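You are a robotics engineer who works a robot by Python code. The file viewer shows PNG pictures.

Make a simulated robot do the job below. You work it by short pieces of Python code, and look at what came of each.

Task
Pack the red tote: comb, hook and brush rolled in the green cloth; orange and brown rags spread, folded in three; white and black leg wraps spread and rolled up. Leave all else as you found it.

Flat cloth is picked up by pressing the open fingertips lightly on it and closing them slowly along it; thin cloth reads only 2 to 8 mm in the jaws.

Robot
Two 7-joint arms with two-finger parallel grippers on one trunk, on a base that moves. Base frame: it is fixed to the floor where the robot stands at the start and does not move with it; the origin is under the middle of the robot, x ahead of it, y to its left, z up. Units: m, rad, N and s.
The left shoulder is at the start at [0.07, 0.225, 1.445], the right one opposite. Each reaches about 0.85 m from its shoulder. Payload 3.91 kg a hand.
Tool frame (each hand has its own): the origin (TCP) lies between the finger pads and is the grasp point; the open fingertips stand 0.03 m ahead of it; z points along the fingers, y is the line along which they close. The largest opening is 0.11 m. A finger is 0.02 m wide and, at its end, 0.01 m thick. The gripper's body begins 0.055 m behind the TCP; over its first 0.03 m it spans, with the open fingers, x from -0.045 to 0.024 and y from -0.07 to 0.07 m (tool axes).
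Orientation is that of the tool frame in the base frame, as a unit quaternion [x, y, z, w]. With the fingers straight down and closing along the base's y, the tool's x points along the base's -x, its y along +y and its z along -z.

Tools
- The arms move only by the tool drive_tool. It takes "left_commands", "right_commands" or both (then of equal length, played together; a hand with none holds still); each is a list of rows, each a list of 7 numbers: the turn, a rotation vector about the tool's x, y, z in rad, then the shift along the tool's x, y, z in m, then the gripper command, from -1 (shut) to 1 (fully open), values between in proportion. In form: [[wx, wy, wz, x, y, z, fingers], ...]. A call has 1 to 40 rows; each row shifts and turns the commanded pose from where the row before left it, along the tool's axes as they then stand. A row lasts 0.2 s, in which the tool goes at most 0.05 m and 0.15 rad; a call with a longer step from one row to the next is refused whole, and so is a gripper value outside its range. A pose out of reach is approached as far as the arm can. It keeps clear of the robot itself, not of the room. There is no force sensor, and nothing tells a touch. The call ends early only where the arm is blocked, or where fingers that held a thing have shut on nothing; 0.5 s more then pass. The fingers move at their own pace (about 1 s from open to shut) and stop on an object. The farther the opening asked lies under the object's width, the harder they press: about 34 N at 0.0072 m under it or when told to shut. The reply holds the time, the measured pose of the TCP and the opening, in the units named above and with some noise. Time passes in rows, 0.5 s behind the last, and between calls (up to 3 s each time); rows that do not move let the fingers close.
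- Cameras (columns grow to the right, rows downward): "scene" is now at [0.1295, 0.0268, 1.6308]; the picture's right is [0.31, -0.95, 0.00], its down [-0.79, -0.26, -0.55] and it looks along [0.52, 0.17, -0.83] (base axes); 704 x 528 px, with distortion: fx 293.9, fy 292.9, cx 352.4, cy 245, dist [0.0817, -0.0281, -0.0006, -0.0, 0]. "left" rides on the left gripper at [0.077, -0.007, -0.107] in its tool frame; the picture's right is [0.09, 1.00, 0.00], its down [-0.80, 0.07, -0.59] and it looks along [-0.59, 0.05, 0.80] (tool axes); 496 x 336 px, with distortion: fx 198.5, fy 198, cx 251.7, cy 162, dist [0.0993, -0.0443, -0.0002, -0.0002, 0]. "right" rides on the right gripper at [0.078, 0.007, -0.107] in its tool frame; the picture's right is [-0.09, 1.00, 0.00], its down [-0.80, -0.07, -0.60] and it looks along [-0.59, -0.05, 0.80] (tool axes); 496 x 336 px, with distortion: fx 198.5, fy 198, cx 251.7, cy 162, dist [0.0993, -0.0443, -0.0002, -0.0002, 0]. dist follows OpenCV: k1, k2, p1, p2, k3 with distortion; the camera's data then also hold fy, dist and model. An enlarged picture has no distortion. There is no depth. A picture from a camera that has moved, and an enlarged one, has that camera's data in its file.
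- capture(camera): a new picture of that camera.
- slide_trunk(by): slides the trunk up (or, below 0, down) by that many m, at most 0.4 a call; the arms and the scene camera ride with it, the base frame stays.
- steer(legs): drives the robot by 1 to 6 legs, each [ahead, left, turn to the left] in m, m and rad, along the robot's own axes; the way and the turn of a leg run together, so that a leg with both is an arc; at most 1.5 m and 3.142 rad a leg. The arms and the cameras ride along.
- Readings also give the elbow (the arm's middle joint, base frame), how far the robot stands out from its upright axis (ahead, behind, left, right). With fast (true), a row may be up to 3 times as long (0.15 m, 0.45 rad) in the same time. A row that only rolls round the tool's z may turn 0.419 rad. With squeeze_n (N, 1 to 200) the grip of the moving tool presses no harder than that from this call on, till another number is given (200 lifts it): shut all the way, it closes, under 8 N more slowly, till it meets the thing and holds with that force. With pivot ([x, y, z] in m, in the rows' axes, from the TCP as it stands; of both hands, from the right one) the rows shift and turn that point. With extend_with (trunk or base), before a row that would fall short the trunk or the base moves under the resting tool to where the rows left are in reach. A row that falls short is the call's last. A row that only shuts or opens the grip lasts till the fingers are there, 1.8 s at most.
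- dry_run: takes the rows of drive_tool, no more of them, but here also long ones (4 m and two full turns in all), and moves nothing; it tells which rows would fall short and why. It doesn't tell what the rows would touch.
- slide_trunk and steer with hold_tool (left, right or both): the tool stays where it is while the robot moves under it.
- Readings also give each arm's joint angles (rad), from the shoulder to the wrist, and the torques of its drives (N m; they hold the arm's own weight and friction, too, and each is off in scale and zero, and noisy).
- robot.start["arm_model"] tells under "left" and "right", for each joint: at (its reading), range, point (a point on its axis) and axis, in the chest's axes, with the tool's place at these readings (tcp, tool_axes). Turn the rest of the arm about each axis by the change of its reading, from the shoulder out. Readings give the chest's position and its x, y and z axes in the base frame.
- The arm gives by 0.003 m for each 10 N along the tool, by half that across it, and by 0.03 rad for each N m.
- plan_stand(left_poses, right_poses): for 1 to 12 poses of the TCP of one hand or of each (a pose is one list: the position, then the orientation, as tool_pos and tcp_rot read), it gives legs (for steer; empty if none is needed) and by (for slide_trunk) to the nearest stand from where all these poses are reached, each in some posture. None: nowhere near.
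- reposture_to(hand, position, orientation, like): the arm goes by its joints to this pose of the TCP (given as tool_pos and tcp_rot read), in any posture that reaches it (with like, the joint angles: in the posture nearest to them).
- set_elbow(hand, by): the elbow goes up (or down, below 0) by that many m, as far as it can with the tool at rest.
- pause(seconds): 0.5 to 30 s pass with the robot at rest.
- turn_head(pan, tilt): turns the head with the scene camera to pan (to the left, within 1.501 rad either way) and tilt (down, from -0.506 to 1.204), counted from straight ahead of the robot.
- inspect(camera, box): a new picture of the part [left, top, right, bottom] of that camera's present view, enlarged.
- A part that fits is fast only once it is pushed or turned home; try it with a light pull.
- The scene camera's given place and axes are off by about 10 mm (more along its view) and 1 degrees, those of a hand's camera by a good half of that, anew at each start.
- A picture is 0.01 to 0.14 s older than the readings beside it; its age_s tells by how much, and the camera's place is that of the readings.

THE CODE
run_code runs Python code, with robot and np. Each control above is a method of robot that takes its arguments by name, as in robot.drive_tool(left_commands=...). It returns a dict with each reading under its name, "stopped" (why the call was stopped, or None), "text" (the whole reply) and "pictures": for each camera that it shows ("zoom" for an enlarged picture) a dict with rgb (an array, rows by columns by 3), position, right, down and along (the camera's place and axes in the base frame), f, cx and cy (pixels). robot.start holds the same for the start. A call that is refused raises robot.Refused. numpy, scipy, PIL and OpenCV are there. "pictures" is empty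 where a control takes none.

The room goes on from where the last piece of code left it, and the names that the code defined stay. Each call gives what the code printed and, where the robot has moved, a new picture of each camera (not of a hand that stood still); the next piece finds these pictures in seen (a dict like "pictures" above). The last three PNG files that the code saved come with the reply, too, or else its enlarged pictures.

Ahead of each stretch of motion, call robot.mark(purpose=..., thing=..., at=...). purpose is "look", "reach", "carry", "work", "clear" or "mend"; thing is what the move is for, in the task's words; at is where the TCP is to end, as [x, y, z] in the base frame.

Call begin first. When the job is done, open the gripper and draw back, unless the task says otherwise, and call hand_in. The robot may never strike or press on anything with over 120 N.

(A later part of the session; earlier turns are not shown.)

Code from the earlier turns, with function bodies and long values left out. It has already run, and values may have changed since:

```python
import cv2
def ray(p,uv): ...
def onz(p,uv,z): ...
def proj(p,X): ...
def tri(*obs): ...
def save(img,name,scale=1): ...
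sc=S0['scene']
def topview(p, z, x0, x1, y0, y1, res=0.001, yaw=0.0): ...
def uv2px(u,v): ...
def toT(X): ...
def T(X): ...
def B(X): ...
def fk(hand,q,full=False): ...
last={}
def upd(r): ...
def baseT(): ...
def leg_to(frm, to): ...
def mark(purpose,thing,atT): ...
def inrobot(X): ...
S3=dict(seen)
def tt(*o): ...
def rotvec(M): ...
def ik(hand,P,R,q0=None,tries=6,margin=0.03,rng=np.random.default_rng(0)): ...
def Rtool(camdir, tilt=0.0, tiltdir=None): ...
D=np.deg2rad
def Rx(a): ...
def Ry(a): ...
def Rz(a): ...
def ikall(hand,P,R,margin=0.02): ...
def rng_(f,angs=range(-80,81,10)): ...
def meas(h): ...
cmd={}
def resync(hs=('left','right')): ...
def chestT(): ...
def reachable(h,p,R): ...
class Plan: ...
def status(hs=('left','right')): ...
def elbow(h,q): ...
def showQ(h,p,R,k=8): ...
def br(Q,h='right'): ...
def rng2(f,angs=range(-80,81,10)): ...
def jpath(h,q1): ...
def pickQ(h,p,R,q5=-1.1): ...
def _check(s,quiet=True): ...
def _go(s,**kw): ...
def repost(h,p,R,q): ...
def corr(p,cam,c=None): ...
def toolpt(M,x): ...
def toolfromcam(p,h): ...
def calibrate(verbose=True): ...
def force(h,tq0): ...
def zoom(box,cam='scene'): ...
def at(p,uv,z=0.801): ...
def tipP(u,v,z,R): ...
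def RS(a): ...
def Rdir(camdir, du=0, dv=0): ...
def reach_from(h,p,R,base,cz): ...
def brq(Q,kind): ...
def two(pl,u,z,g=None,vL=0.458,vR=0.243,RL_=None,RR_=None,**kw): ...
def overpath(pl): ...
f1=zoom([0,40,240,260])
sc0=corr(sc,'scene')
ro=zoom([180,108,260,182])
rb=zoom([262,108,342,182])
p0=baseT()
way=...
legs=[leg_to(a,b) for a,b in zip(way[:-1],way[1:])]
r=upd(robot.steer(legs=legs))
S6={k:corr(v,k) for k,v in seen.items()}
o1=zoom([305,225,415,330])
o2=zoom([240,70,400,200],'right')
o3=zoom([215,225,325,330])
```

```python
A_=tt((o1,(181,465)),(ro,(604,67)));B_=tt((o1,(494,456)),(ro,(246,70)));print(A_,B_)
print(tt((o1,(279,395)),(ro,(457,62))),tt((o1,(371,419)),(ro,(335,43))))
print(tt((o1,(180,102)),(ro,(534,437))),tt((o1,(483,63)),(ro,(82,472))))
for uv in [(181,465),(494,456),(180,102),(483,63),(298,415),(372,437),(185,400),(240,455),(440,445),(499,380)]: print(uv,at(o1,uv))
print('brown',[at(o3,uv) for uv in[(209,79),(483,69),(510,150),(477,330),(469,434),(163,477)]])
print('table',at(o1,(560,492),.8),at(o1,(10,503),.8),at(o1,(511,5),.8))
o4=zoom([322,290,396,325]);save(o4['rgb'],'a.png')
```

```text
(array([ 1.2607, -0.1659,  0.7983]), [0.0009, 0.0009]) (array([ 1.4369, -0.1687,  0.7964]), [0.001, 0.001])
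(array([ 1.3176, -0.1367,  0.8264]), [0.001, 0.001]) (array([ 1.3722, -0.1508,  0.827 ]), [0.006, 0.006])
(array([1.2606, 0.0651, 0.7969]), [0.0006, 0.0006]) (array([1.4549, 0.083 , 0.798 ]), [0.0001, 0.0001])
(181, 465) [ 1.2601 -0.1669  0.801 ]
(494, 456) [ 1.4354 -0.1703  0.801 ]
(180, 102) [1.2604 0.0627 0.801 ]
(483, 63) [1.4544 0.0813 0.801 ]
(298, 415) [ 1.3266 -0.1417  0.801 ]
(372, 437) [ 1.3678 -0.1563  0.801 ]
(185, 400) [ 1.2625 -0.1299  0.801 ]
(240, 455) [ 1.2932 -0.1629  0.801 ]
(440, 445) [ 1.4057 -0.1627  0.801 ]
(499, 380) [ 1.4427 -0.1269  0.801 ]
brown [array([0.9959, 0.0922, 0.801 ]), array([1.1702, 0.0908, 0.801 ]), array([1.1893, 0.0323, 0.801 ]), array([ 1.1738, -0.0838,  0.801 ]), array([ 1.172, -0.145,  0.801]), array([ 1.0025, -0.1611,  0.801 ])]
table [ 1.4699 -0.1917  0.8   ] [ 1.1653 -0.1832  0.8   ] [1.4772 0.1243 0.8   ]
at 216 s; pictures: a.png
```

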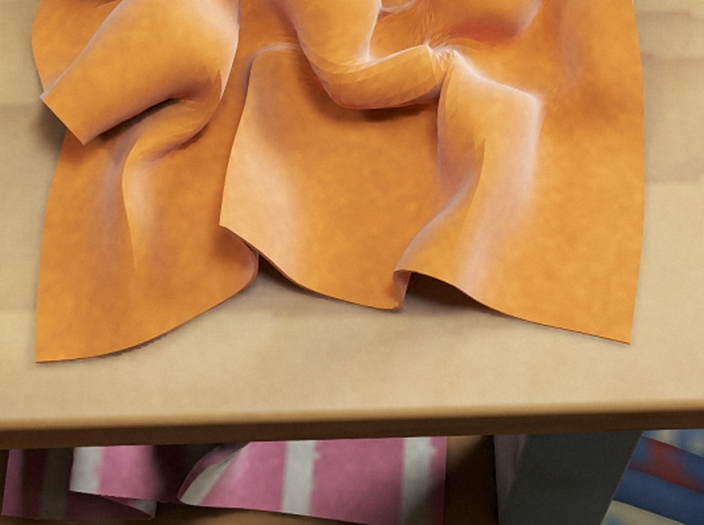

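```python
RLs=Rdir(-90,3,5);RRs=Rdir(-90,-3,5)
def both(pl,pL,pR,g=None,A=None,Bq=None,**kw):
    A=pl.cur('left')[1] if A is None else A;Bq=pl.cur('right')[1] if Bq is None else Bq
    return pl.to(L=(tipP(*pL,A),A,g),R=(tipP(*pR,Bq),Bq,g),**kw)
mark('reach','orange rag',[1.271,-0.152,0.83])
pl=both(Plan(),(1.269,-0.152,0.845),(1.431,-0.153,0.845),0.032,RLs,RRs,via={'left':[[1.2,-0.15,0.98]],'right':[[1.46,-0.14,0.99]]},ease=True)
pl.go()
hl=zoom([150,40,350,200],'left');save(hl['rgb'],'a.png')
hr=zoom([150,40,350,200],'right');save(hr['rgb'],'b.png')
```

```text
left at [ 1.268  -0.1532  0.8734] err mm [ 0.5  1.4 -1.4] rot err [ 0.001  0.001 -0.004] w 0.0335 q [ 0.16  0.44 -0.88  1.57 -0.86 -1.07  1.75]
right at [ 1.4328 -0.1532  0.873 ] err mm [ 0.2  2.4 -1.8] rot err [-0.     0.002  0.001] w 0.0312 q [ 0.81  0.56 -1.71  1.58 -0.85 -0.65  2.33]
at 220 s; pictures: scene, right, left, a.png, b.png
```

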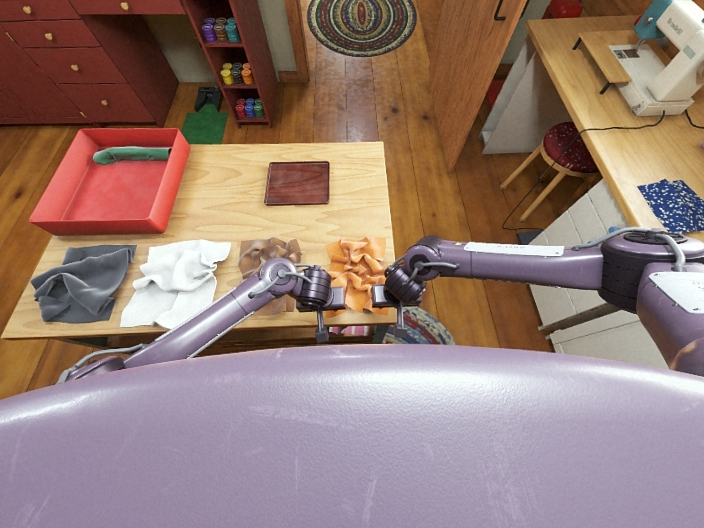

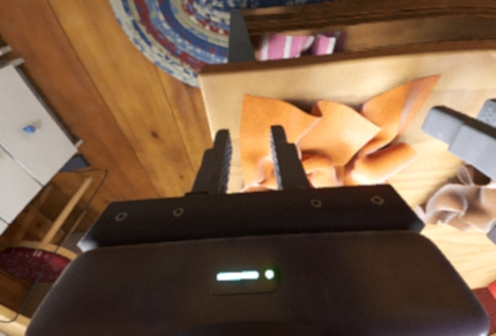

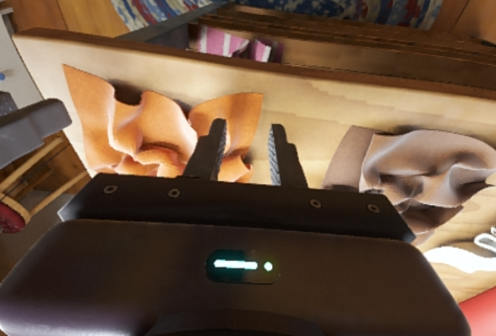

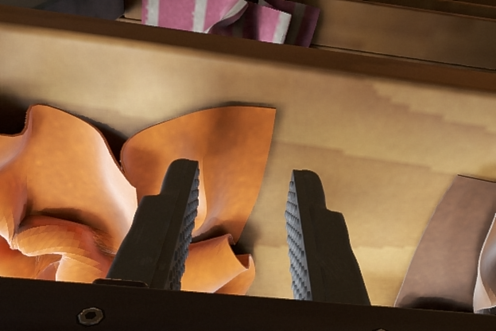

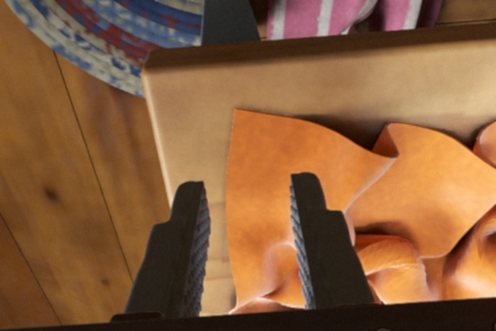

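```python
resync()
print(at(hl,(276,108)),at(hl,(268,170)),at(hr,(234,109)),at(hr,(227,170)))
Lc,Rc=corr(seen['left'],'left'),corr(seen['right'],'right')
print(tt((hl,(276,108)),(Rc,(441,75))),tt((hr,(234,109)),(Lc,(63,64))))
a=at(hl,(272,140));b=at(hr,(230,140))
uL=a[0]+0.011;uR=b[0]-0.011;print(uL,uR)
pl=both(Plan(),(uL,-0.151,0.8008),(uR,-0.152,0.8008),0.032,v=0.009).hold(1)
pl.go()
```

```text
[ 1.2589 -0.1649  0.801 ] [ 1.2589 -0.1342  0.801 ] [ 1.4338 -0.1702  0.801 ] [ 1.4403 -0.141   0.801 ]
(array([ 1.2588, -0.1646,  0.7982]), [0.0008, 0.0008]) (array([ 1.4338, -0.168 ,  0.7972]), [0.0006, 0.0006])
1.2698726033133265 1.4261197469830227
left at [ 1.2685 -0.1536  0.8326] err mm [ 0.1 -0.   2. ] rot err [0.    0.003 0.   ] w 0.0335 q [ 0.2   0.42 -0.99  1.42 -0.68 -0.98  1.65]
right at [ 1.4279 -0.1547  0.8319] err mm [ 0.1 -0.1  1.3] rot err [ 0.002 -0.003 -0.002] w 0.0312 q [ 0.76  0.48 -1.76  1.42 -0.73 -0.61  2.25]
at 222 s; pictures: scene, right, left
```

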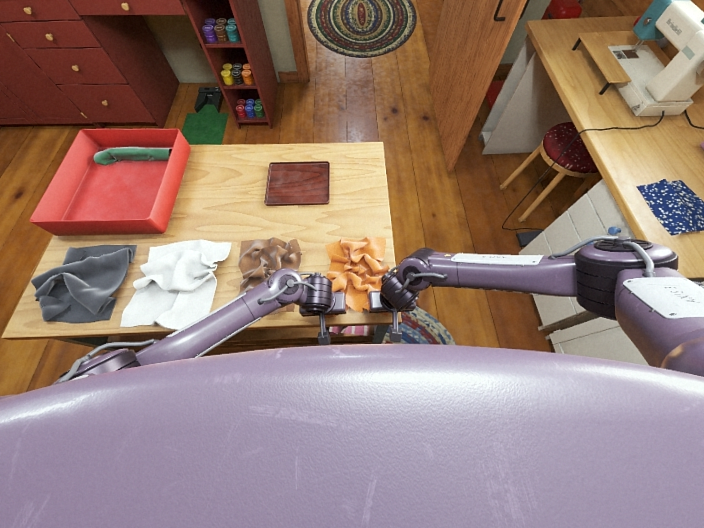

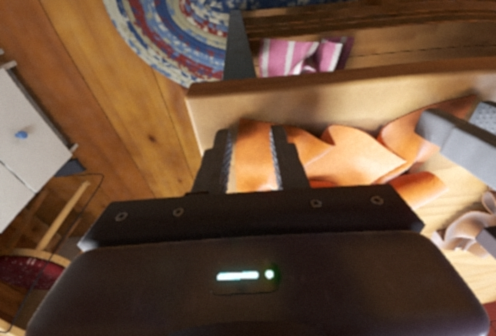

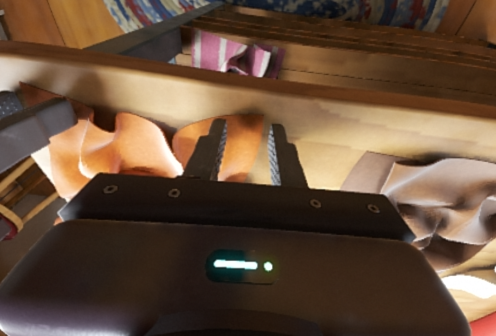

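```python
both(Plan(),(uL-0.005,-0.151,0.8010),(uR+0.005,-0.152,0.8008),0.0,n=7).hold(3).go(squeeze_n=25)
hl=zoom([180,70,320,190],'left');hr=zoom([180,70,320,190],'right');save(np.concatenate([hl['rgb'],hr['rgb']],1),'a.png')
```

```text
STOPPED: stopped in row 6 (left hand): the held thing left the tool; the commanded pose is now the measured one
left at [ 1.265  -0.1535  0.833 ] err mm [0. 0. 0.] rot err [0. 0. 0.] w 0.0034 q [ 0.21  0.44 -1.    1.44 -0.69 -0.96  1.67]
right at [ 1.4318 -0.1547  0.8321] err mm [0. 0. 0.] rot err [0. 0. 0.] w 0.0047 q [ 0.76  0.5  -1.75  1.43 -0.73 -0.61  2.25]
Traceback (most recent call last):
  File "code79", line 2, in <module>
    both(Plan(),(uL-0.005,-0.151,0.8010),(uR+0.005,-0.152,0.8008),0.0,n=7).hold(3).go(squeeze_n=25)
    ~~~~~~~~~~~~~~~~~~~~~~~~~~~~~~~~~~~~~~~~~~~~~~~~~~~~~~~~~~~~~~~~~~~~~~~~~~~~~~~~~^^^^^^^^^^^^^^
  File "code22", line 9, in _go
    def _go(s,**kw): return s.check().run(**kw)
                            ~~~~~~~~~~~~~^^^^^^
  File "code18", line 61, in run
    resync(s.used);status();raise RuntimeError('call ended early')
                            ^^^^^^^^^^^^^^^^^^^^^^^^^^^^^^^^^^^^^^
RuntimeError: call ended early
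at 231 s; pictures: scene, right, left
```

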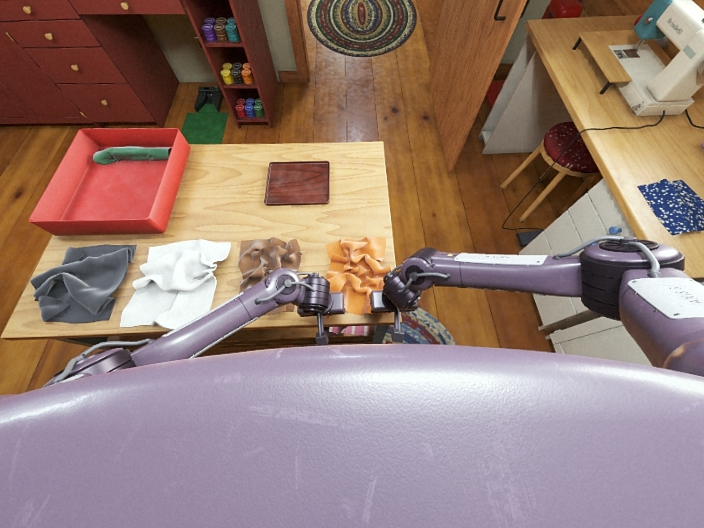

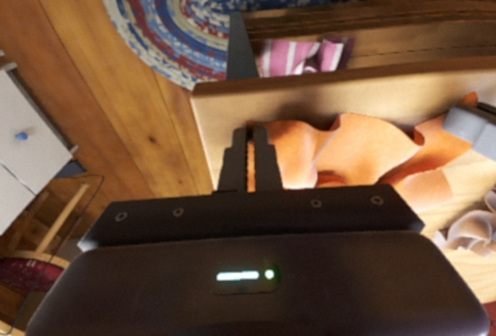

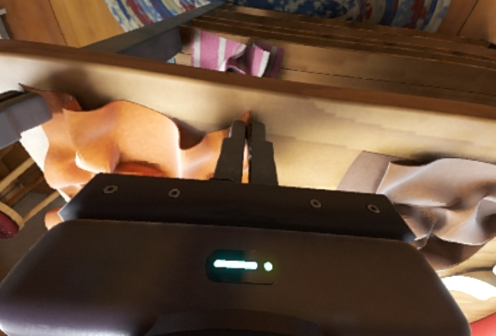

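```python
cmd['left'][2]=0.0;cmd['right'][2]=0.0
Plan().to(L=(None,None,0.0),R=(None,None,0.0)).go(squeeze_n=25)
mark('work','orange rag',[1.235,-0.14,0.9])
both(Plan(),(1.245,-0.145,0.86),(1.435,-0.145,0.86),0.0,v=0.015).go()
hl=zoom([150,50,350,190],'left');hr=zoom([150,50,350,190],'right');save(np.concatenate([hl['rgb'],hr['rgb']],1),'a.png')
```

```text
left at [ 1.2651 -0.1537  0.8331] err mm [ 0.2 -0.1  0.1] rot err [ 0.001 -0.002 -0.   ] w 0.0026 q [ 0.21  0.44 -1.    1.44 -0.69 -0.96  1.67]
right at [ 1.4321 -0.1547  0.8326] err mm [ 0.3 -0.1  0.5] rot err [ 0.003 -0.    -0.   ] w 0.0 q [ 0.76  0.5  -1.75  1.44 -0.73 -0.61  2.25]
left at [ 1.2433 -0.1473  0.8897] err mm [-0.   0.4 -0.1] rot err [ 0.001 -0.002 -0.   ] w 0.0026 q [ 0.14  0.5  -0.8   1.63 -0.97 -1.05  1.81]
right at [ 1.4364 -0.1472  0.8896] err mm [-0.3  0.4 -0.2] rot err [ 0.003 -0.    -0.   ] w 0.0 q [ 0.83  0.58 -1.69  1.62 -0.9  -0.64  2.37]
at 234 s; pictures: scene, right, left, a.png
```

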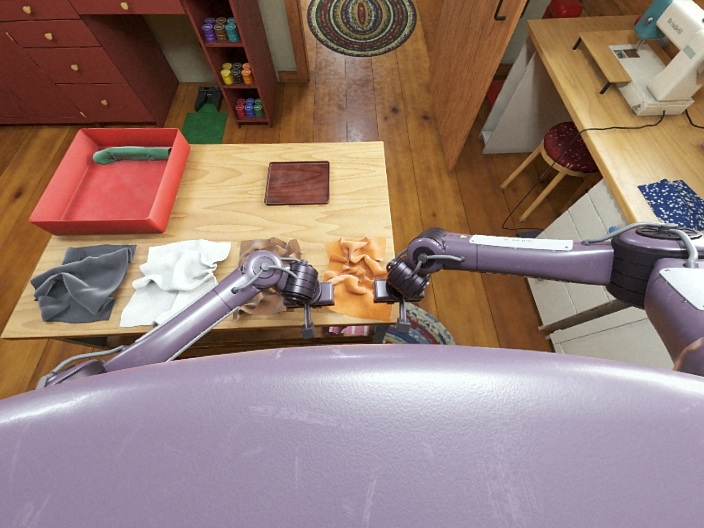

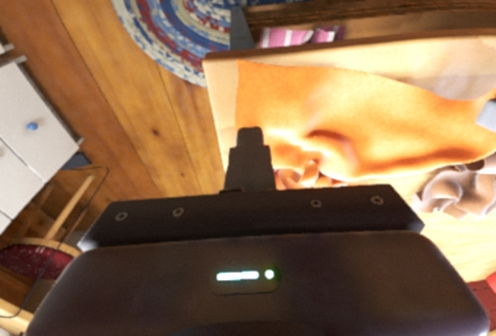

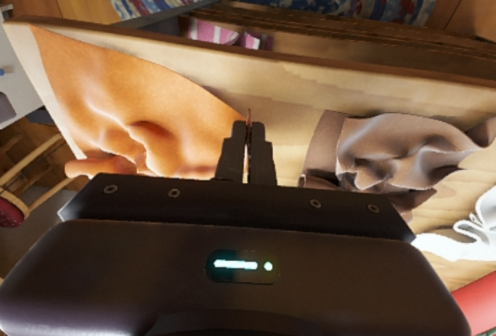

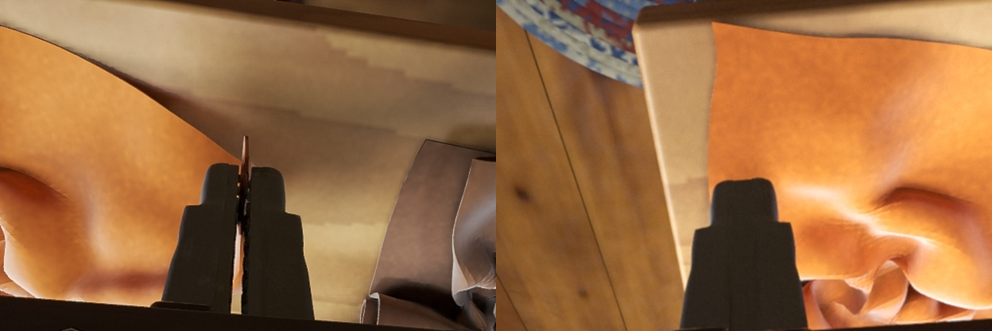

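```python
c0=at(hr,(216,22));c1=at(hr,(215,90));c2=at(hr,(215,170));print(c0,c1,c2,at(hr,(320,38)))
ue=c1[0];vv=c0[1]+0.02
def pinch1(h,tip,R,w0,shift,z=0.8003,n=7,sq=25):
    key='L' if h=='left' else 'R'
    t0=np.array([tip[0],tip[1],z]);t1=t0+np.r_[shift,0]
    pl=Plan().to(**{key:(tipP(t0[0],t0[1],0.83,R),R,w0)},v=0.02,n=3).to(**{key:(tipP(*t0,R),R,w0)},v=0.009).hold(1).to(**{key:(tipP(*t1,R),R,0.0)},n=n).hold(3)
    return pl.go(squeeze_n=sq)
mark('mend','orange rag',[ue-0.015,vv,0.83])
pinch1('right',(ue-0.015,vv),Rdir(-90,0,3),0.04,(-0.009,0))
hr=zoom([180,70,320,190],'right');save(hr['rgb'],'a.png')
```

```text
[ 1.4398 -0.188   0.801 ] [ 1.4436 -0.1629  0.801 ] [ 1.4485 -0.1265  0.801 ] [ 1.401  -0.1785  0.801 ]
right at [ 1.4191 -0.1695  0.8318] err mm [-0.5  0.1  1.5] rot err [-0.004  0.002  0.   ] w 0.0021 q [ 0.75  0.43 -1.74  1.4  -0.84 -0.65  2.32]
at 238 s; pictures: scene, right, a.png
```

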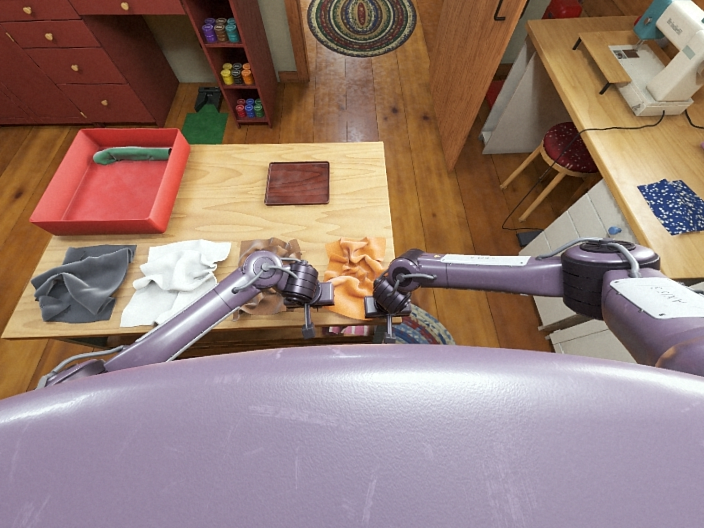

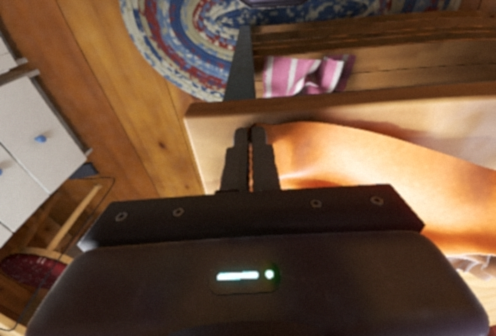

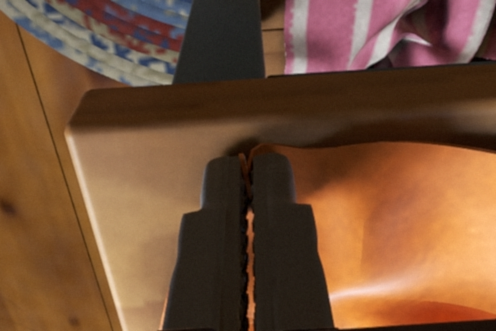

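```python
mark('work','orange rag',[1.225,0.12,1.22])
A=Rdir(-90,3,28);Bq=Rdir(-90,-3,28)
pl=both(Plan(),(1.232,-0.14,0.89),(1.425,-0.145,0.885),v=0.025)
both(pl,(1.225,0.13,1.19),(1.425,0.13,1.19),None,A,Bq,via={'left':[[1.225,-0.08,1.12]],'right':[[1.425,-0.08,1.12]]},v=0.035,ease=True)
pl.go()
x9=zoom([260,100,450,280]);save(x9['rgb'],'a.png')
```

```text
left at [1.2236 0.1171 1.2156] err mm [ 0.   1.2 -0.9] rot err [-0.001  0.003 -0.001] w 0.0026 q [ 1.59  0.6  -1.58  1.59 -1.27 -0.36  2.54]
right at [1.4263 0.1174 1.215 ] err mm [-0.   1.5 -1.5] rot err [-0.005  0.006  0.002] w 0.0021 q [ 1.61  0.47 -1.61  1.5  -1.24 -0.33  2.52]
at 242 s; pictures: scene, right, left, a.png
```

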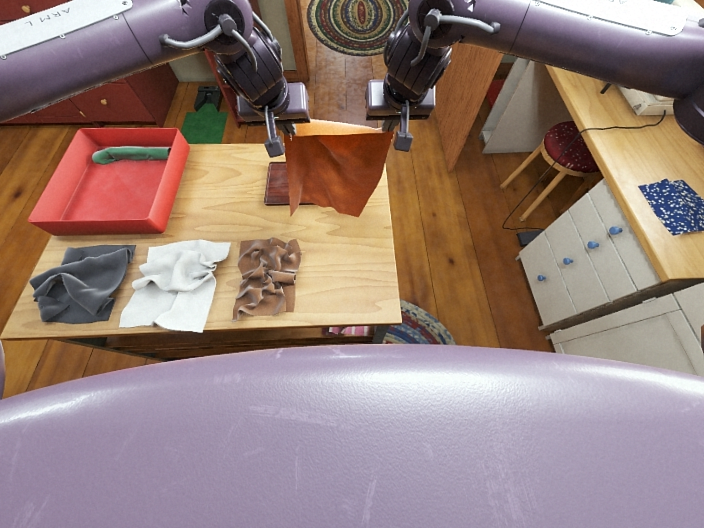

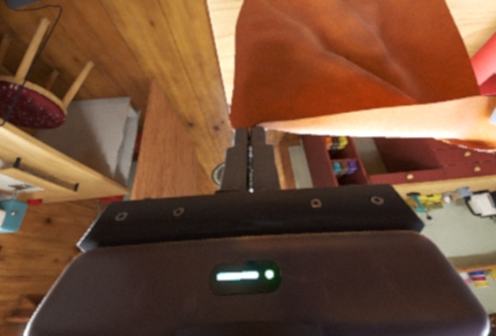

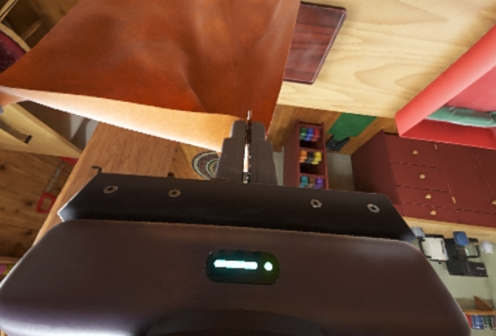

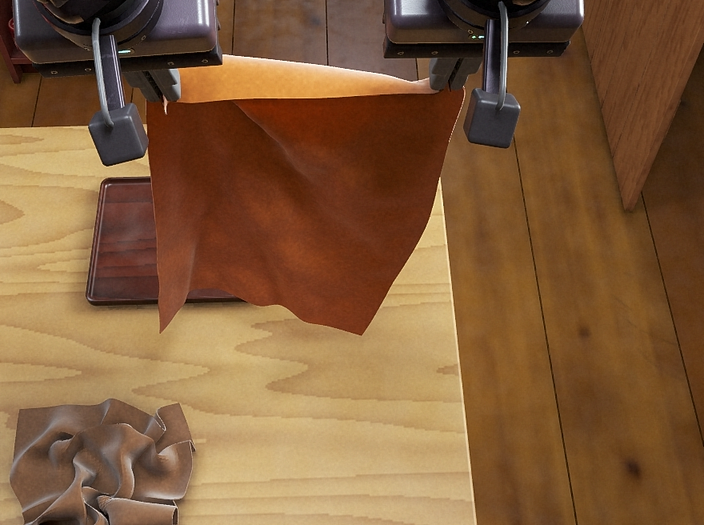

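```python
def onv(p,uv,v):
    o,d=ray(p,uv);o=T(o);d=T(d);return o+d*(v-o[1])/d[1]
for uv in[(160,333),(362,335),(245,300),(290,315)]: print(uv,[onv(x9,uv,v) for v in(0.10,0.13,0.16)])
hl=zoom([130,0,330,60],'left');hr=zoom([200,0,496,80],'right');save(np.concatenate([hl['rgb'],hr['rgb']],1),'a.png')
```

```text
(160, 333) [array([1.1714, 0.1   , 0.9233]), array([1.1611, 0.13  , 0.8788]), array([1.1509, 0.16  , 0.8344])]
(362, 335) [array([1.3662, 0.1   , 0.9047]), array([1.3684, 0.13  , 0.859 ]), array([1.3706, 0.16  , 0.8133])]
(245, 300) [array([1.2583, 0.1   , 0.971 ]), array([1.2536, 0.13  , 0.9296]), array([1.2489, 0.16  , 0.8882])]
(290, 315) [array([1.2978, 0.1   , 0.9441]), array([1.2956, 0.13  , 0.901 ]), array([1.2934, 0.16  , 0.8578])]
at 246 s; pictures: a.png
```

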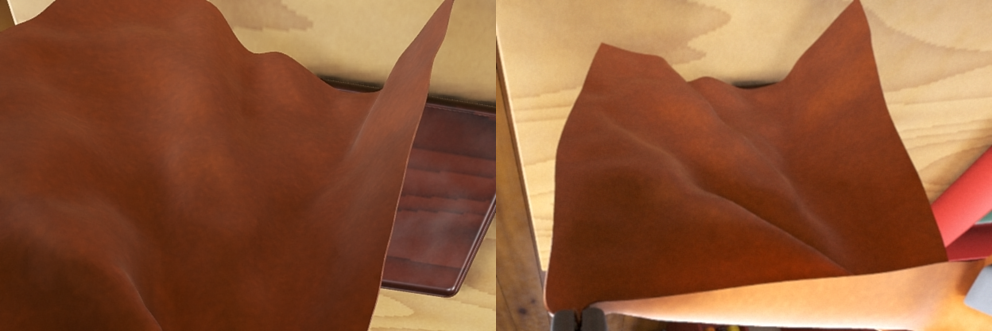

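```python
x9=zoom([265,105,425,225]);save(x9['rgb'],'a.png')
save(np.concatenate([robot.capture(camera='left')['pictures']['left']['rgb'],robot.capture(camera='right')['pictures']['right']['rgb']],1),'b.png')
print(last['clock'])
```

```text
242.3
at 246 s; pictures: a.png, b.png
```

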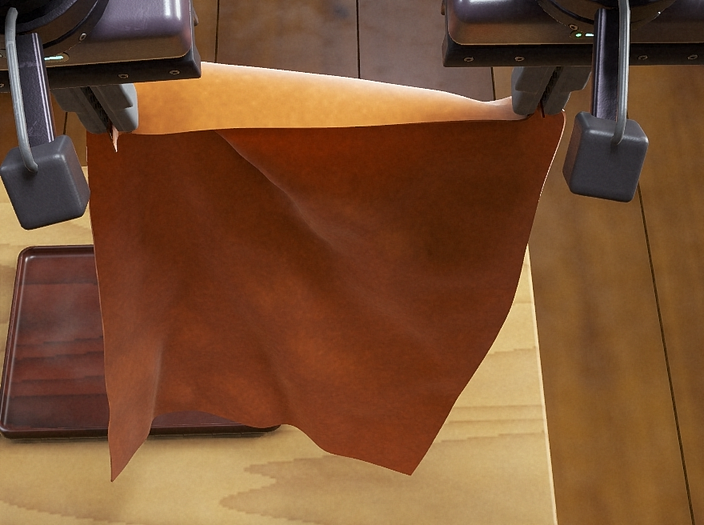

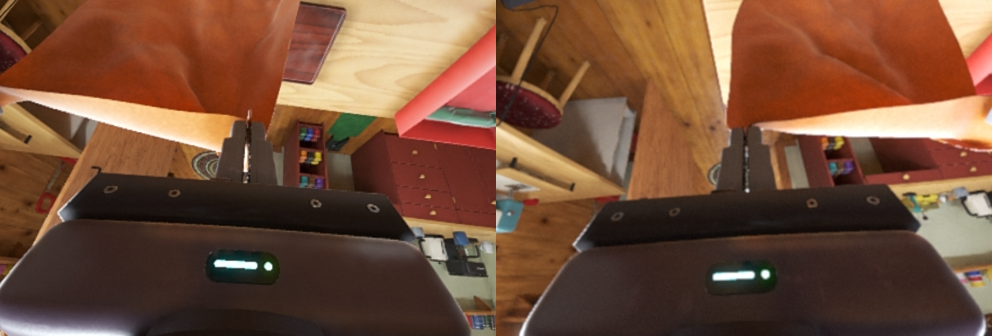

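```python
mark('work','orange rag',[1.238,-0.16,0.845])
pl=both(Plan(),(1.238,0.205,1.17),(1.440,0.205,1.17),None,Rdir(-90,3,35),Rdir(-90,-3,35),v=0.018,ease=True).hold(3)
both(pl,(1.238,0.15,1.115),(1.440,0.15,1.115),None,Rdir(-90,3,30),Rdir(-90,-3,30),v=0.022)
both(pl,(1.238,-0.13,0.84),(1.440,-0.13,0.84),None,Rdir(-90,3,8),Rdir(-90,-3,8),v=0.03)
both(pl,(1.238,-0.16,0.816),(1.440,-0.16,0.816),None,Rdir(-90,3,5),Rdir(-90,-3,5),v=0.015)
pl.go()
x9=zoom([265,175,425,335]);save(x9['rgb'],'a.png')
```

```text
left at [ 1.2363 -0.1623  0.8452] err mm [-0.1  0.3 -0.6] rot err [0.003 0.001 0.001] w 0.0026 q [ 0.92  0.52 -1.97  1.55 -0.69 -0.58  2.48]
right at [ 1.4412 -0.1628  0.8459] err mm [-0.3 -0.2  0.1] rot err [-0.     0.002 -0.004] w 0.0021 q [ 0.95  0.49 -2.    1.53 -0.69 -0.54  2.44]
at 252 s; pictures: scene, right, left, a.png
```

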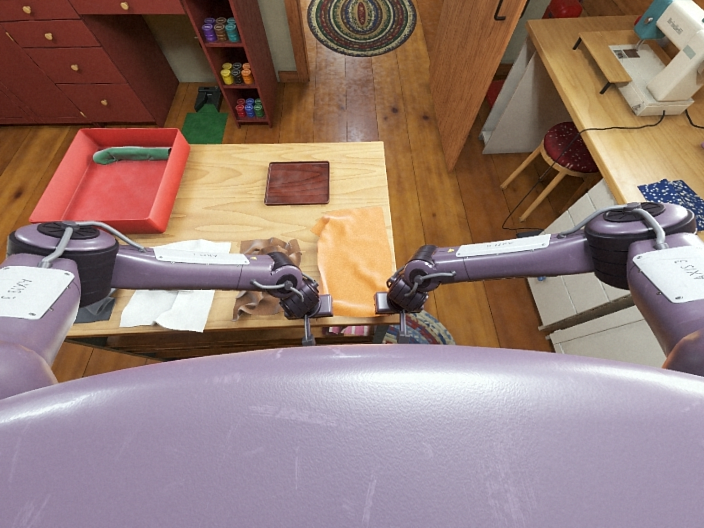

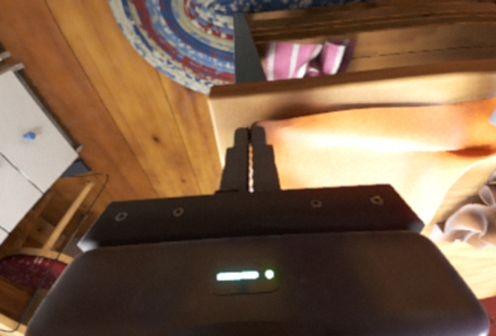

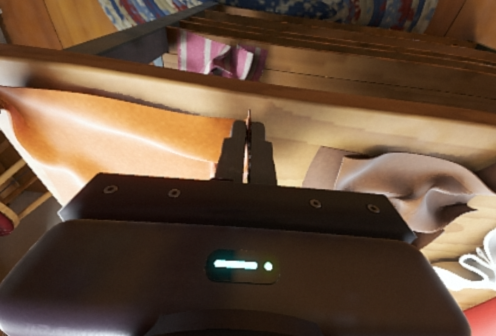

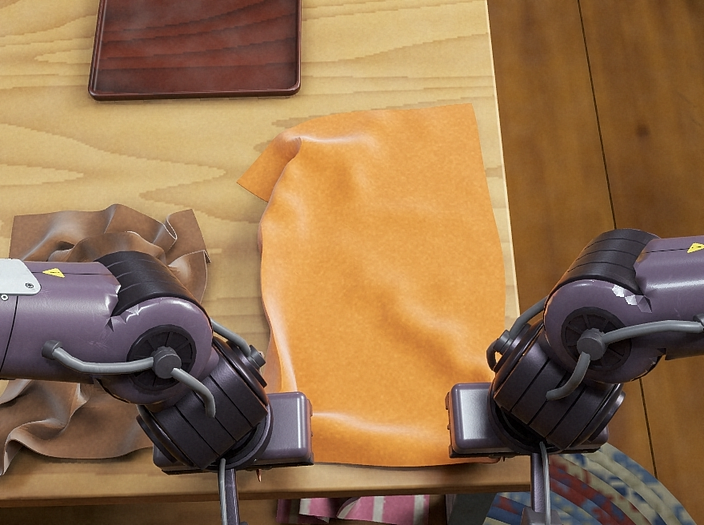

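```python
print('tip',at(x9,(237,183)),'fold',at(x9,(298,138),.81),at(x9,(268,203),.805),'FR',at(x9,(471,103)),at(x9,(352,112)),at(x9,(258,240),.805),at(x9,(503,260)))
mark('clear','orange rag',[1.2,0.10,0.88])
pl=both(Plan(),(1.233,-0.16,0.818),(1.445,-0.16,0.818),0.03,n=3).hold(1)
both(pl,(1.225,-0.16,0.85),(1.453,-0.16,0.85),0.036,v=0.016)
A=Rdir(-90,5,22)
pl.to(L=(tipP(1.205,0.10,0.86,A),A,0.036),R=([1.47,-0.15,0.90],None,None),via={'left':[[1.21,-0.05,0.92]]},ease=True)
pl.go()
x9=zoom([265,175,425,335]);save(x9['rgb'],'a.png')
hl=zoom([130,10,370,172],'left');save(hl['rgb'],'b.png',1.3)
```

```text
tip [1.212  0.1178 0.801 ] fold [1.2733 0.1616 0.81  ] [1.2431 0.0913 0.805 ] FR [1.4513 0.2014 0.801 ] [1.3283 0.1965 0.801 ] [1.2338 0.0513 0.805 ] [1.4648 0.0205 0.801 ]
left at [1.2025 0.0888 0.8866] err mm [-0.1 -0.  -1.1] rot err [-0.004 -0.003 -0.001] w 0.0356 q [ 1.08  0.4  -1.92  1.04 -0.54 -0.3   2.2 ]
right at [ 1.4697 -0.1495  0.9   ] err mm [-0.3  0.5  0. ] rot err [-0.002  0.004 -0.006] w 0.0359 q [ 1.06  0.63 -1.97  1.71 -0.8  -0.52  2.49]
at 257 s; pictures: scene, right, left, a.png, b.png
```

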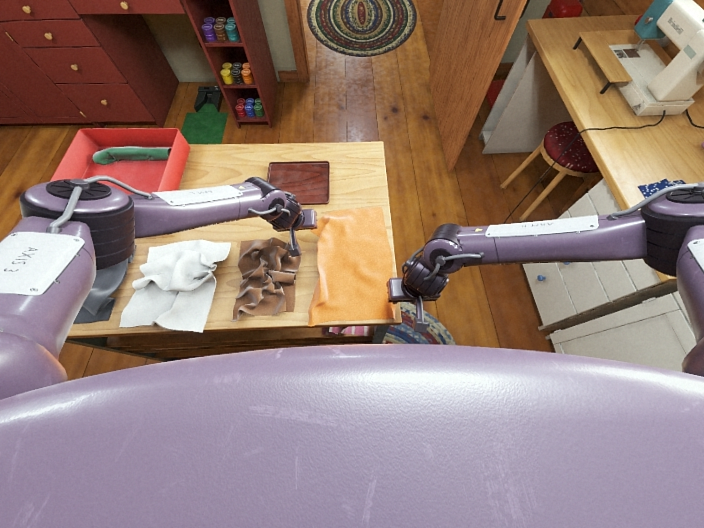

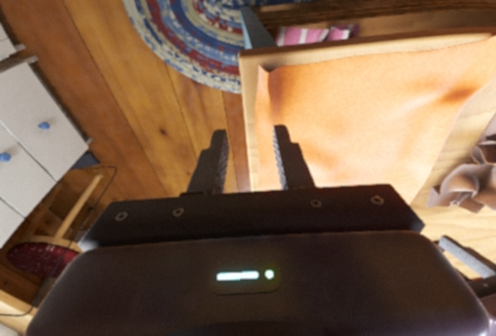

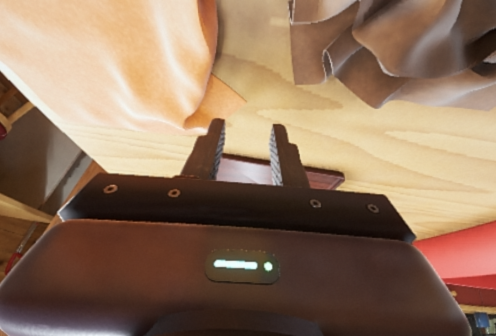

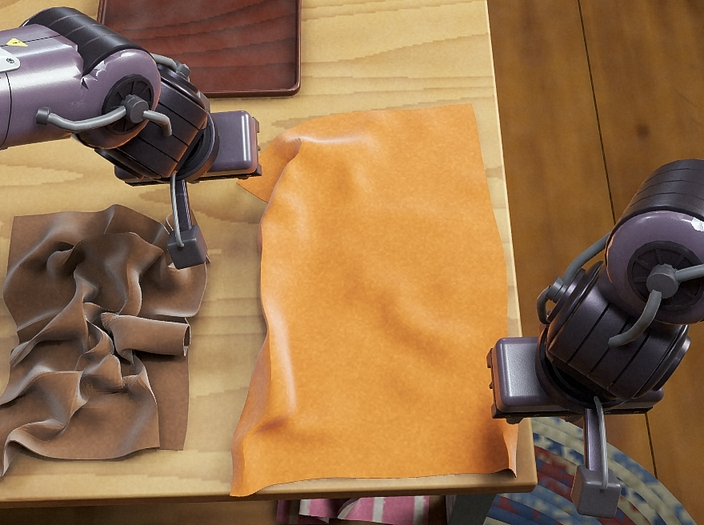

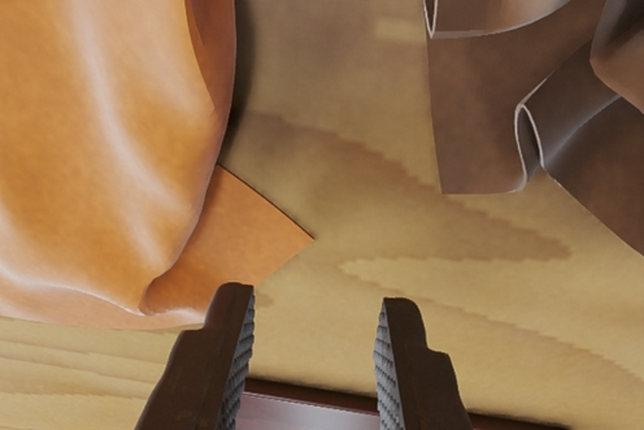

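```python
print('tip',at(hl,(316/1.3,239/1.3)),'NL',at(x9,(231,496)),'NR',at(x9,(517,477),.805))
mark('work','orange rag',[1.194,0.175,0.83])
r=upd(robot.slide_trunk(by=-0.18,hold_tool='both'));resync();status();print(chestT())
A=Rdir(-90,0,14);A2=Rdir(-125,0,18)
zc0=0.8012+0.01*np.sin(D(14))-0.0012
pl=Plan().to(L=(tipP(1.224,0.125,0.825,A),A,0.0),v=0.02,n=3).to(L=(tipP(1.224,0.125,zc0,A),None,None),v=0.008).hold(1)
pl.to(L=(tipP(1.196,0.187,zc0+0.0005,A2),A2,None),via={'left':[tipP(1.204,0.15,zc0,A)]},v=0.011).hold(1)
pl.to(L=(tipP(1.19,0.18,0.85,A2),None,0.02),v=0.02)
pl.go()
x9=zoom([255,170,425,345]);save(x9['rgb'],'a.png')
```

```text
tip [1.2107 0.1214 0.801 ] NL [ 1.2132 -0.1867  0.801 ] NR [ 1.454  -0.1834  0.805 ]
left at [1.2024 0.0892 0.8865] err mm [0. 0. 0.] rot err [0. 0. 0.] w 0.0356 q [ 1.4   0.64 -1.78  1.53 -0.94 -0.36  2.42]
right at [ 1.4695 -0.1495  0.9008] err mm [0. 0. 0.] rot err [0. 0. 0.] w 0.0359 q [ 1.39  0.78 -1.79  2.17 -1.28 -0.36  2.89]
(array([ 1.3301, -0.4909,  1.2677]), array([[ 0.0342, -0.9994, -0.0004],
       [ 0.9994,  0.0342, -0.0107],
       [ 0.0107,  0.    ,  0.9999]]))
left at [1.1903 0.1702 0.8784] err mm [ 0.3 -0.5 -0.1] rot err [0.006 0.002 0.003] w 0.0203 q [ 1.49  0.35 -1.97  1.04 -0.94 -0.07  1.74]
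at 264 s; pictures: scene, left, a.png
```

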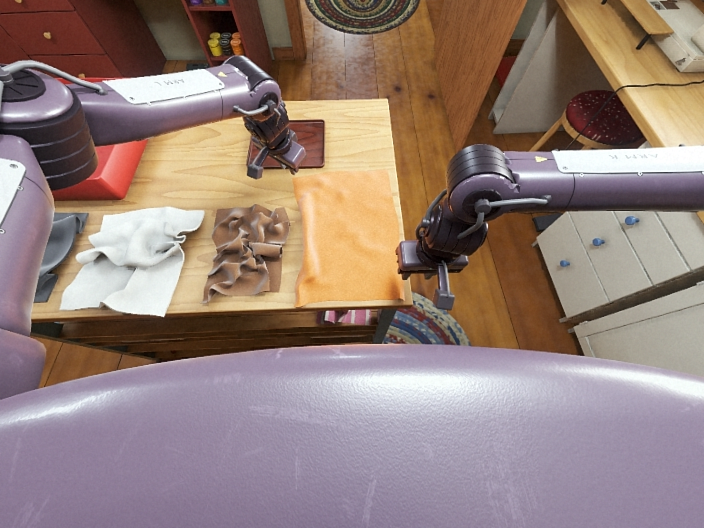

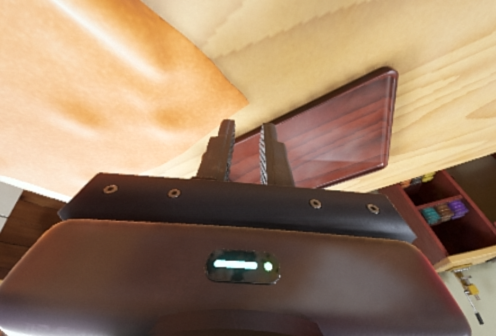

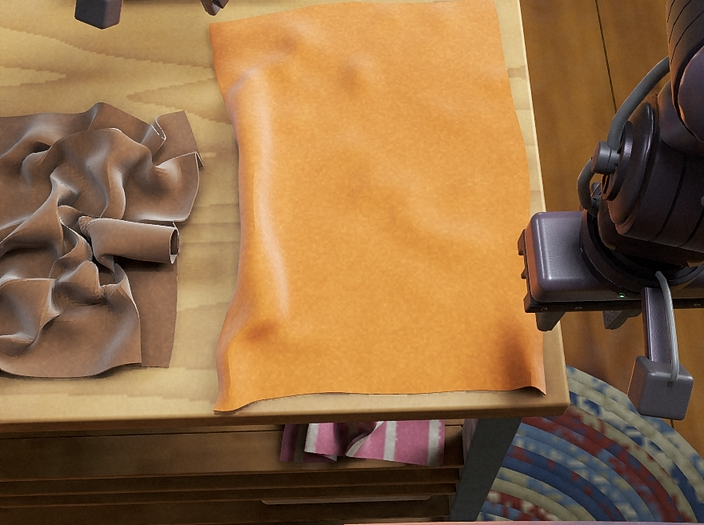

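```python
def top(p,u0,u1,v0,v1,z=0.802,res=0.0007,name='top.png',grid=0.05):
    # seen from the right side of the table: right=+u, up=+v
    us=np.arange(u0,u1,res);vs=np.arange(v1,v0,-res);U,V=np.meshgrid(us,vs)
    uv=proj(p,B(np.stack([U,V,np.full_like(U,z)],-1).reshape(-1,3))).reshape(U.shape+(2,)).astype(np.float32)
    im=cv2.remap(p['rgb'],uv[...,0],uv[...,1],cv2.INTER_CUBIC).copy()
    for u in np.arange(np.ceil(u0/grid)*grid,u1,grid):
        x=int((u-u0)/res);cv2.putText(im,'%.2f'%u,(x-14,12),0,0.38,(255,255,255),1)
        for v in np.arange(np.ceil(v0/grid)*grid,v1,grid): cv2.drawMarker(im,(x,int((v1-v)/res)),(0,255,255),0,6,1)
    for v in np.arange(np.ceil(v0/grid)*grid,v1,grid): cv2.putText(im,'%.2f'%v,(0,int((v1-v)/res)+4),0,0.38,(255,255,255),1)
    save(im,name);return im
x9=zoom([250,160,460,318]);top(x9,1.12,1.52,-0.22,0.25);
x10=zoom([280,190,340,300]);save(x10['rgb'],'b.png')
```

```text
at 264 s; pictures: top.png, b.png
```

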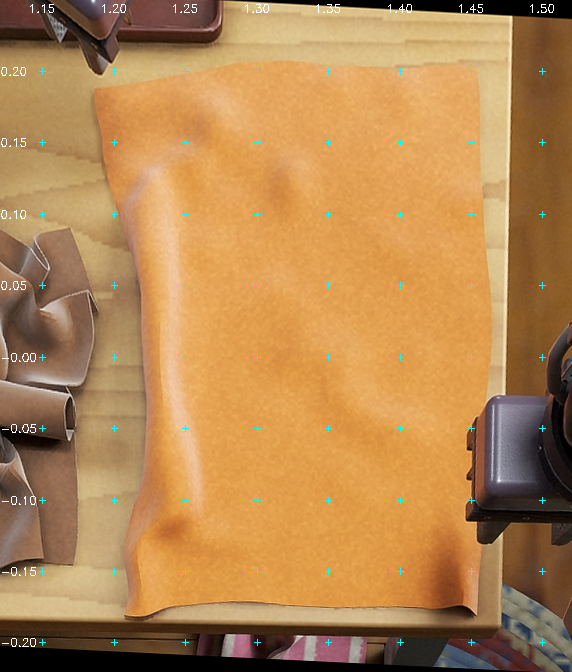

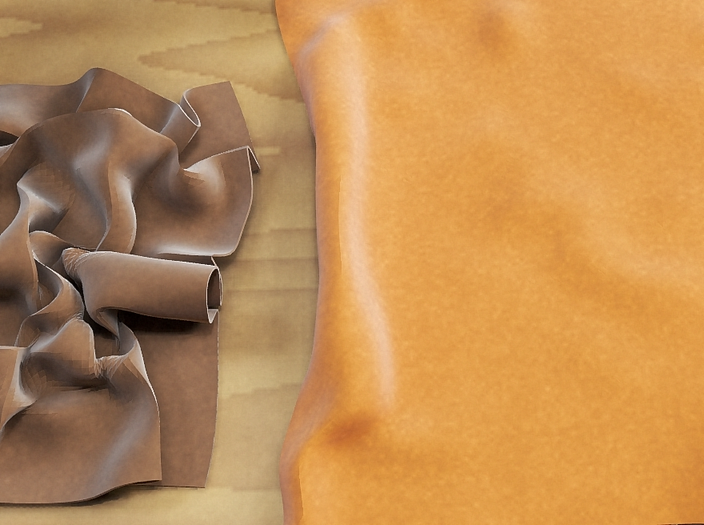

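```python
mark('work','orange rag',[1.457,0.005,0.83])
RRe=Rdir(0,0,0);RLe=Rdir(180,0,0)
pl=Plan().to(L=([1.2,-0.10,0.90],Rdir(180,5,10),0.036),R=(tipP(1.432,0.005,0.83,RRe),RRe,0.11),via={'left':[[1.19,0.08,0.93]],'right':[[1.45,-0.05,0.91]]},ease=True)
pl.to(R=(tipP(1.432,0.005,0.8006,RRe),None,None),v=0.01).hold(1).to(R=(tipP(1.458,0.005,0.8006,RRe),None,None),v=0.007).hold(1).to(R=(tipP(1.46,0.0,0.835,RRe),None,0.09),v=0.018)
pl.go()
x9=zoom([250,160,460,318]);top(x9,1.12,1.52,-0.22,0.25);
```

```text
left at [ 1.1998 -0.1003  0.8995] err mm [-0.2 -0.3 -0.5] rot err [0.003 0.003 0.001] w 0.0351 q [ 1.68  0.76 -2.13  2.14 -1.   -0.33  1.32]
right at [ 1.4597 -0.0004  0.8643] err mm [-0.3 -0.4 -0.7] rot err [-0.002 -0.002  0.008] w 0.09 q [ 1.51  0.42 -1.97  1.47 -1.15 -0.    1.02]
at 271 s; pictures: scene, right, left, top.png
```

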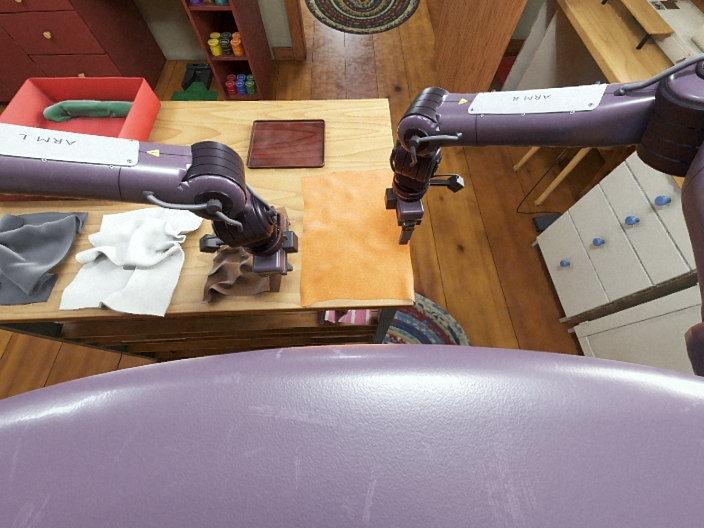

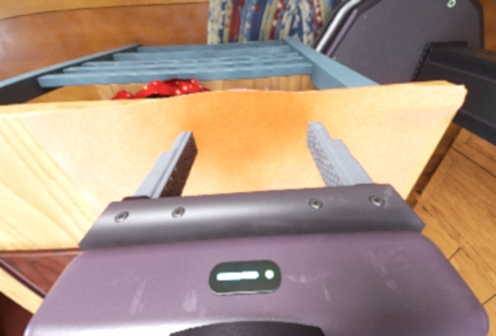

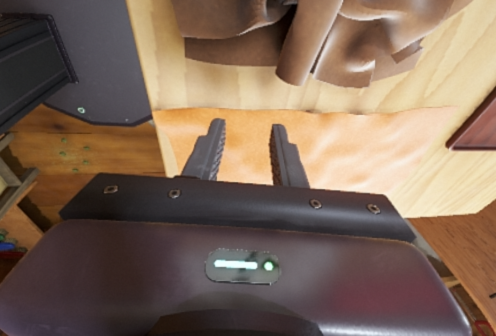

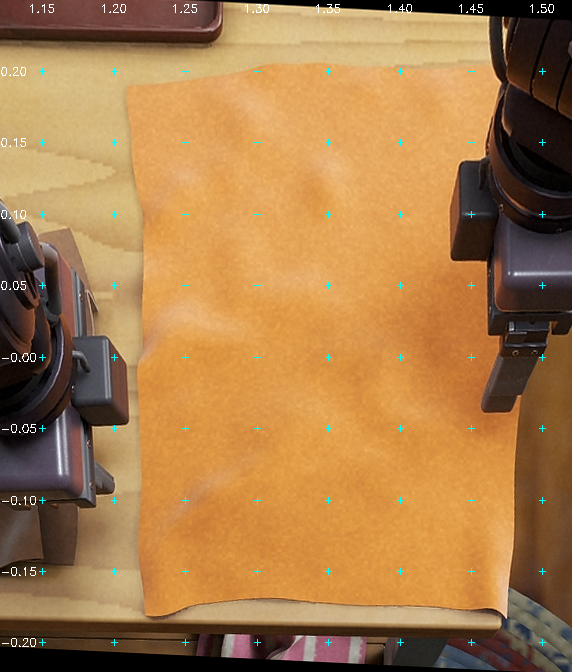

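```python
def pinch2(pL,pR,A,Bq,w0,shL,shR,z=0.8003,n=7,sq=25,pre=None,zL=None):
    def zc(R): return z+0.01*abs(R[2,0])
    pl=pre or Plan()
    both(pl,(*pL,0.83),(*pR,0.83),w0,A,Bq,v=0.03,n=3)
    both(pl,(*pL,zc(A)),(*pR,zc(Bq)),w0,v=0.009).hold(1)
    both(pl,(*np.add(pL,shL),zc(A)),(*np.add(pR,shR),zc(Bq)),0.0,n=n).hold(3)
    return pl.go(squeeze_n=sq)
def handshots(box=(170,70,330,178)):
    a=zoom(list(box),'left');b=zoom(list(box),'right');save(np.concatenate([a['rgb'],b['rgb']],1),'hands.png');return a,b
mark('reach','orange rag',[1.245,-0.157,0.83])
upd(robot.slide_trunk(by=0.09));resync()
pre=both(Plan(),(1.245,-0.157,0.85),(1.450,-0.157,0.85),0.03,RLe,RRe,ease=True)
pinch2((1.245,-0.157),(1.450,-0.157),RLe,RRe,0.03,(0,0.009),(0,0.009),pre=pre)
handshots();
```

```text
left at [ 1.2465 -0.149   0.832 ] err mm [ 1.5 -1.   1.7] rot err [-0.001 -0.006 -0.   ] w 0.0 q [ 1.3   0.39 -2.21  1.71 -0.86 -0.33  1.31]
right at [ 1.4504 -0.1489  0.8317] err mm [ 0.4 -0.9  1.4] rot err [-0.001 -0.004 -0.002] w 0.0 q [ 1.25  0.46 -2.12  1.7  -0.92 -0.36  1.17]
at 278 s; pictures: scene, right, left, hands.png
```

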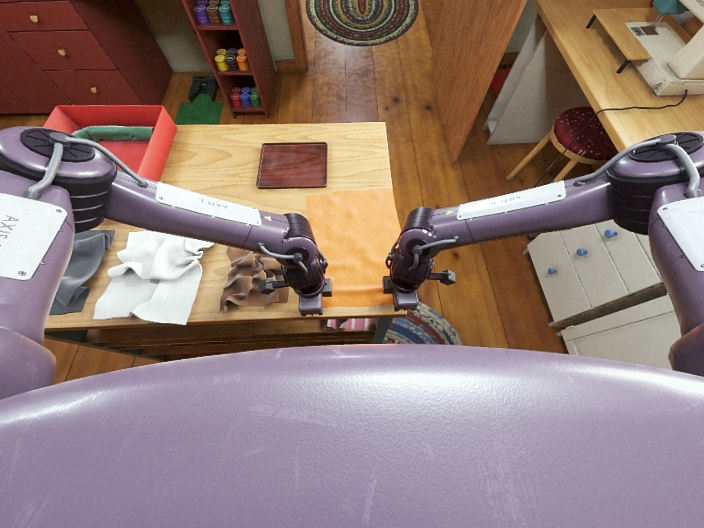

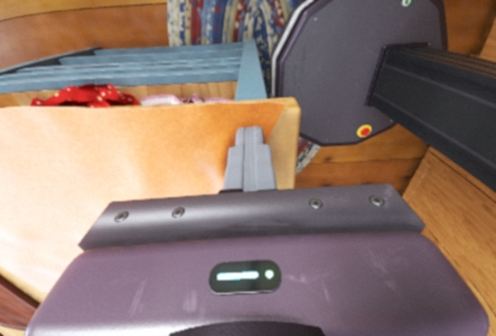

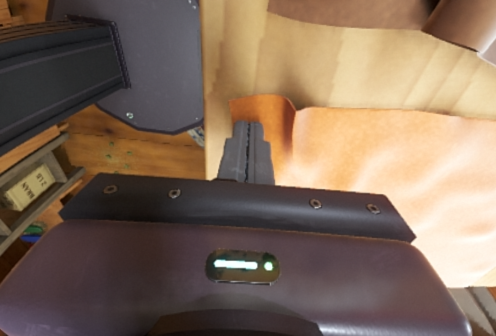

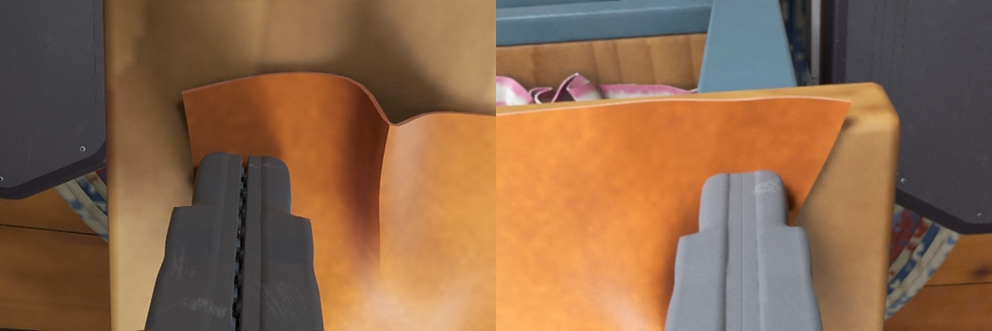

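```python
mark('mend','orange rag',[1.245,-0.15,0.83])
both(Plan(),(1.245,-0.15,0.812),(1.450,-0.15,0.812),0.0,v=0.012).to(L=(tipP(1.245,-0.153,0.82,RLe),None,0.044),R=(tipP(1.45,-0.153,0.82,RRe),None,0.044)).hold(2).go()
a,b=handshots((150,50,350,186))
```

```text
left at [ 1.2455 -0.1531  0.8509] err mm [ 0.5 -0.1  0.9] rot err [ 0.003 -0.004 -0.   ] w 0.0442 q [ 1.33  0.42 -2.19  1.78 -0.9  -0.34  1.35]
right at [ 1.4507 -0.1525  0.8508] err mm [0.7 0.5 0.8] rot err [ 0.006 -0.003 -0.002] w 0.0437 q [ 1.28  0.49 -2.1   1.77 -0.96 -0.37  1.2 ]
at 279 s; pictures: scene, right, left, hands.png
```

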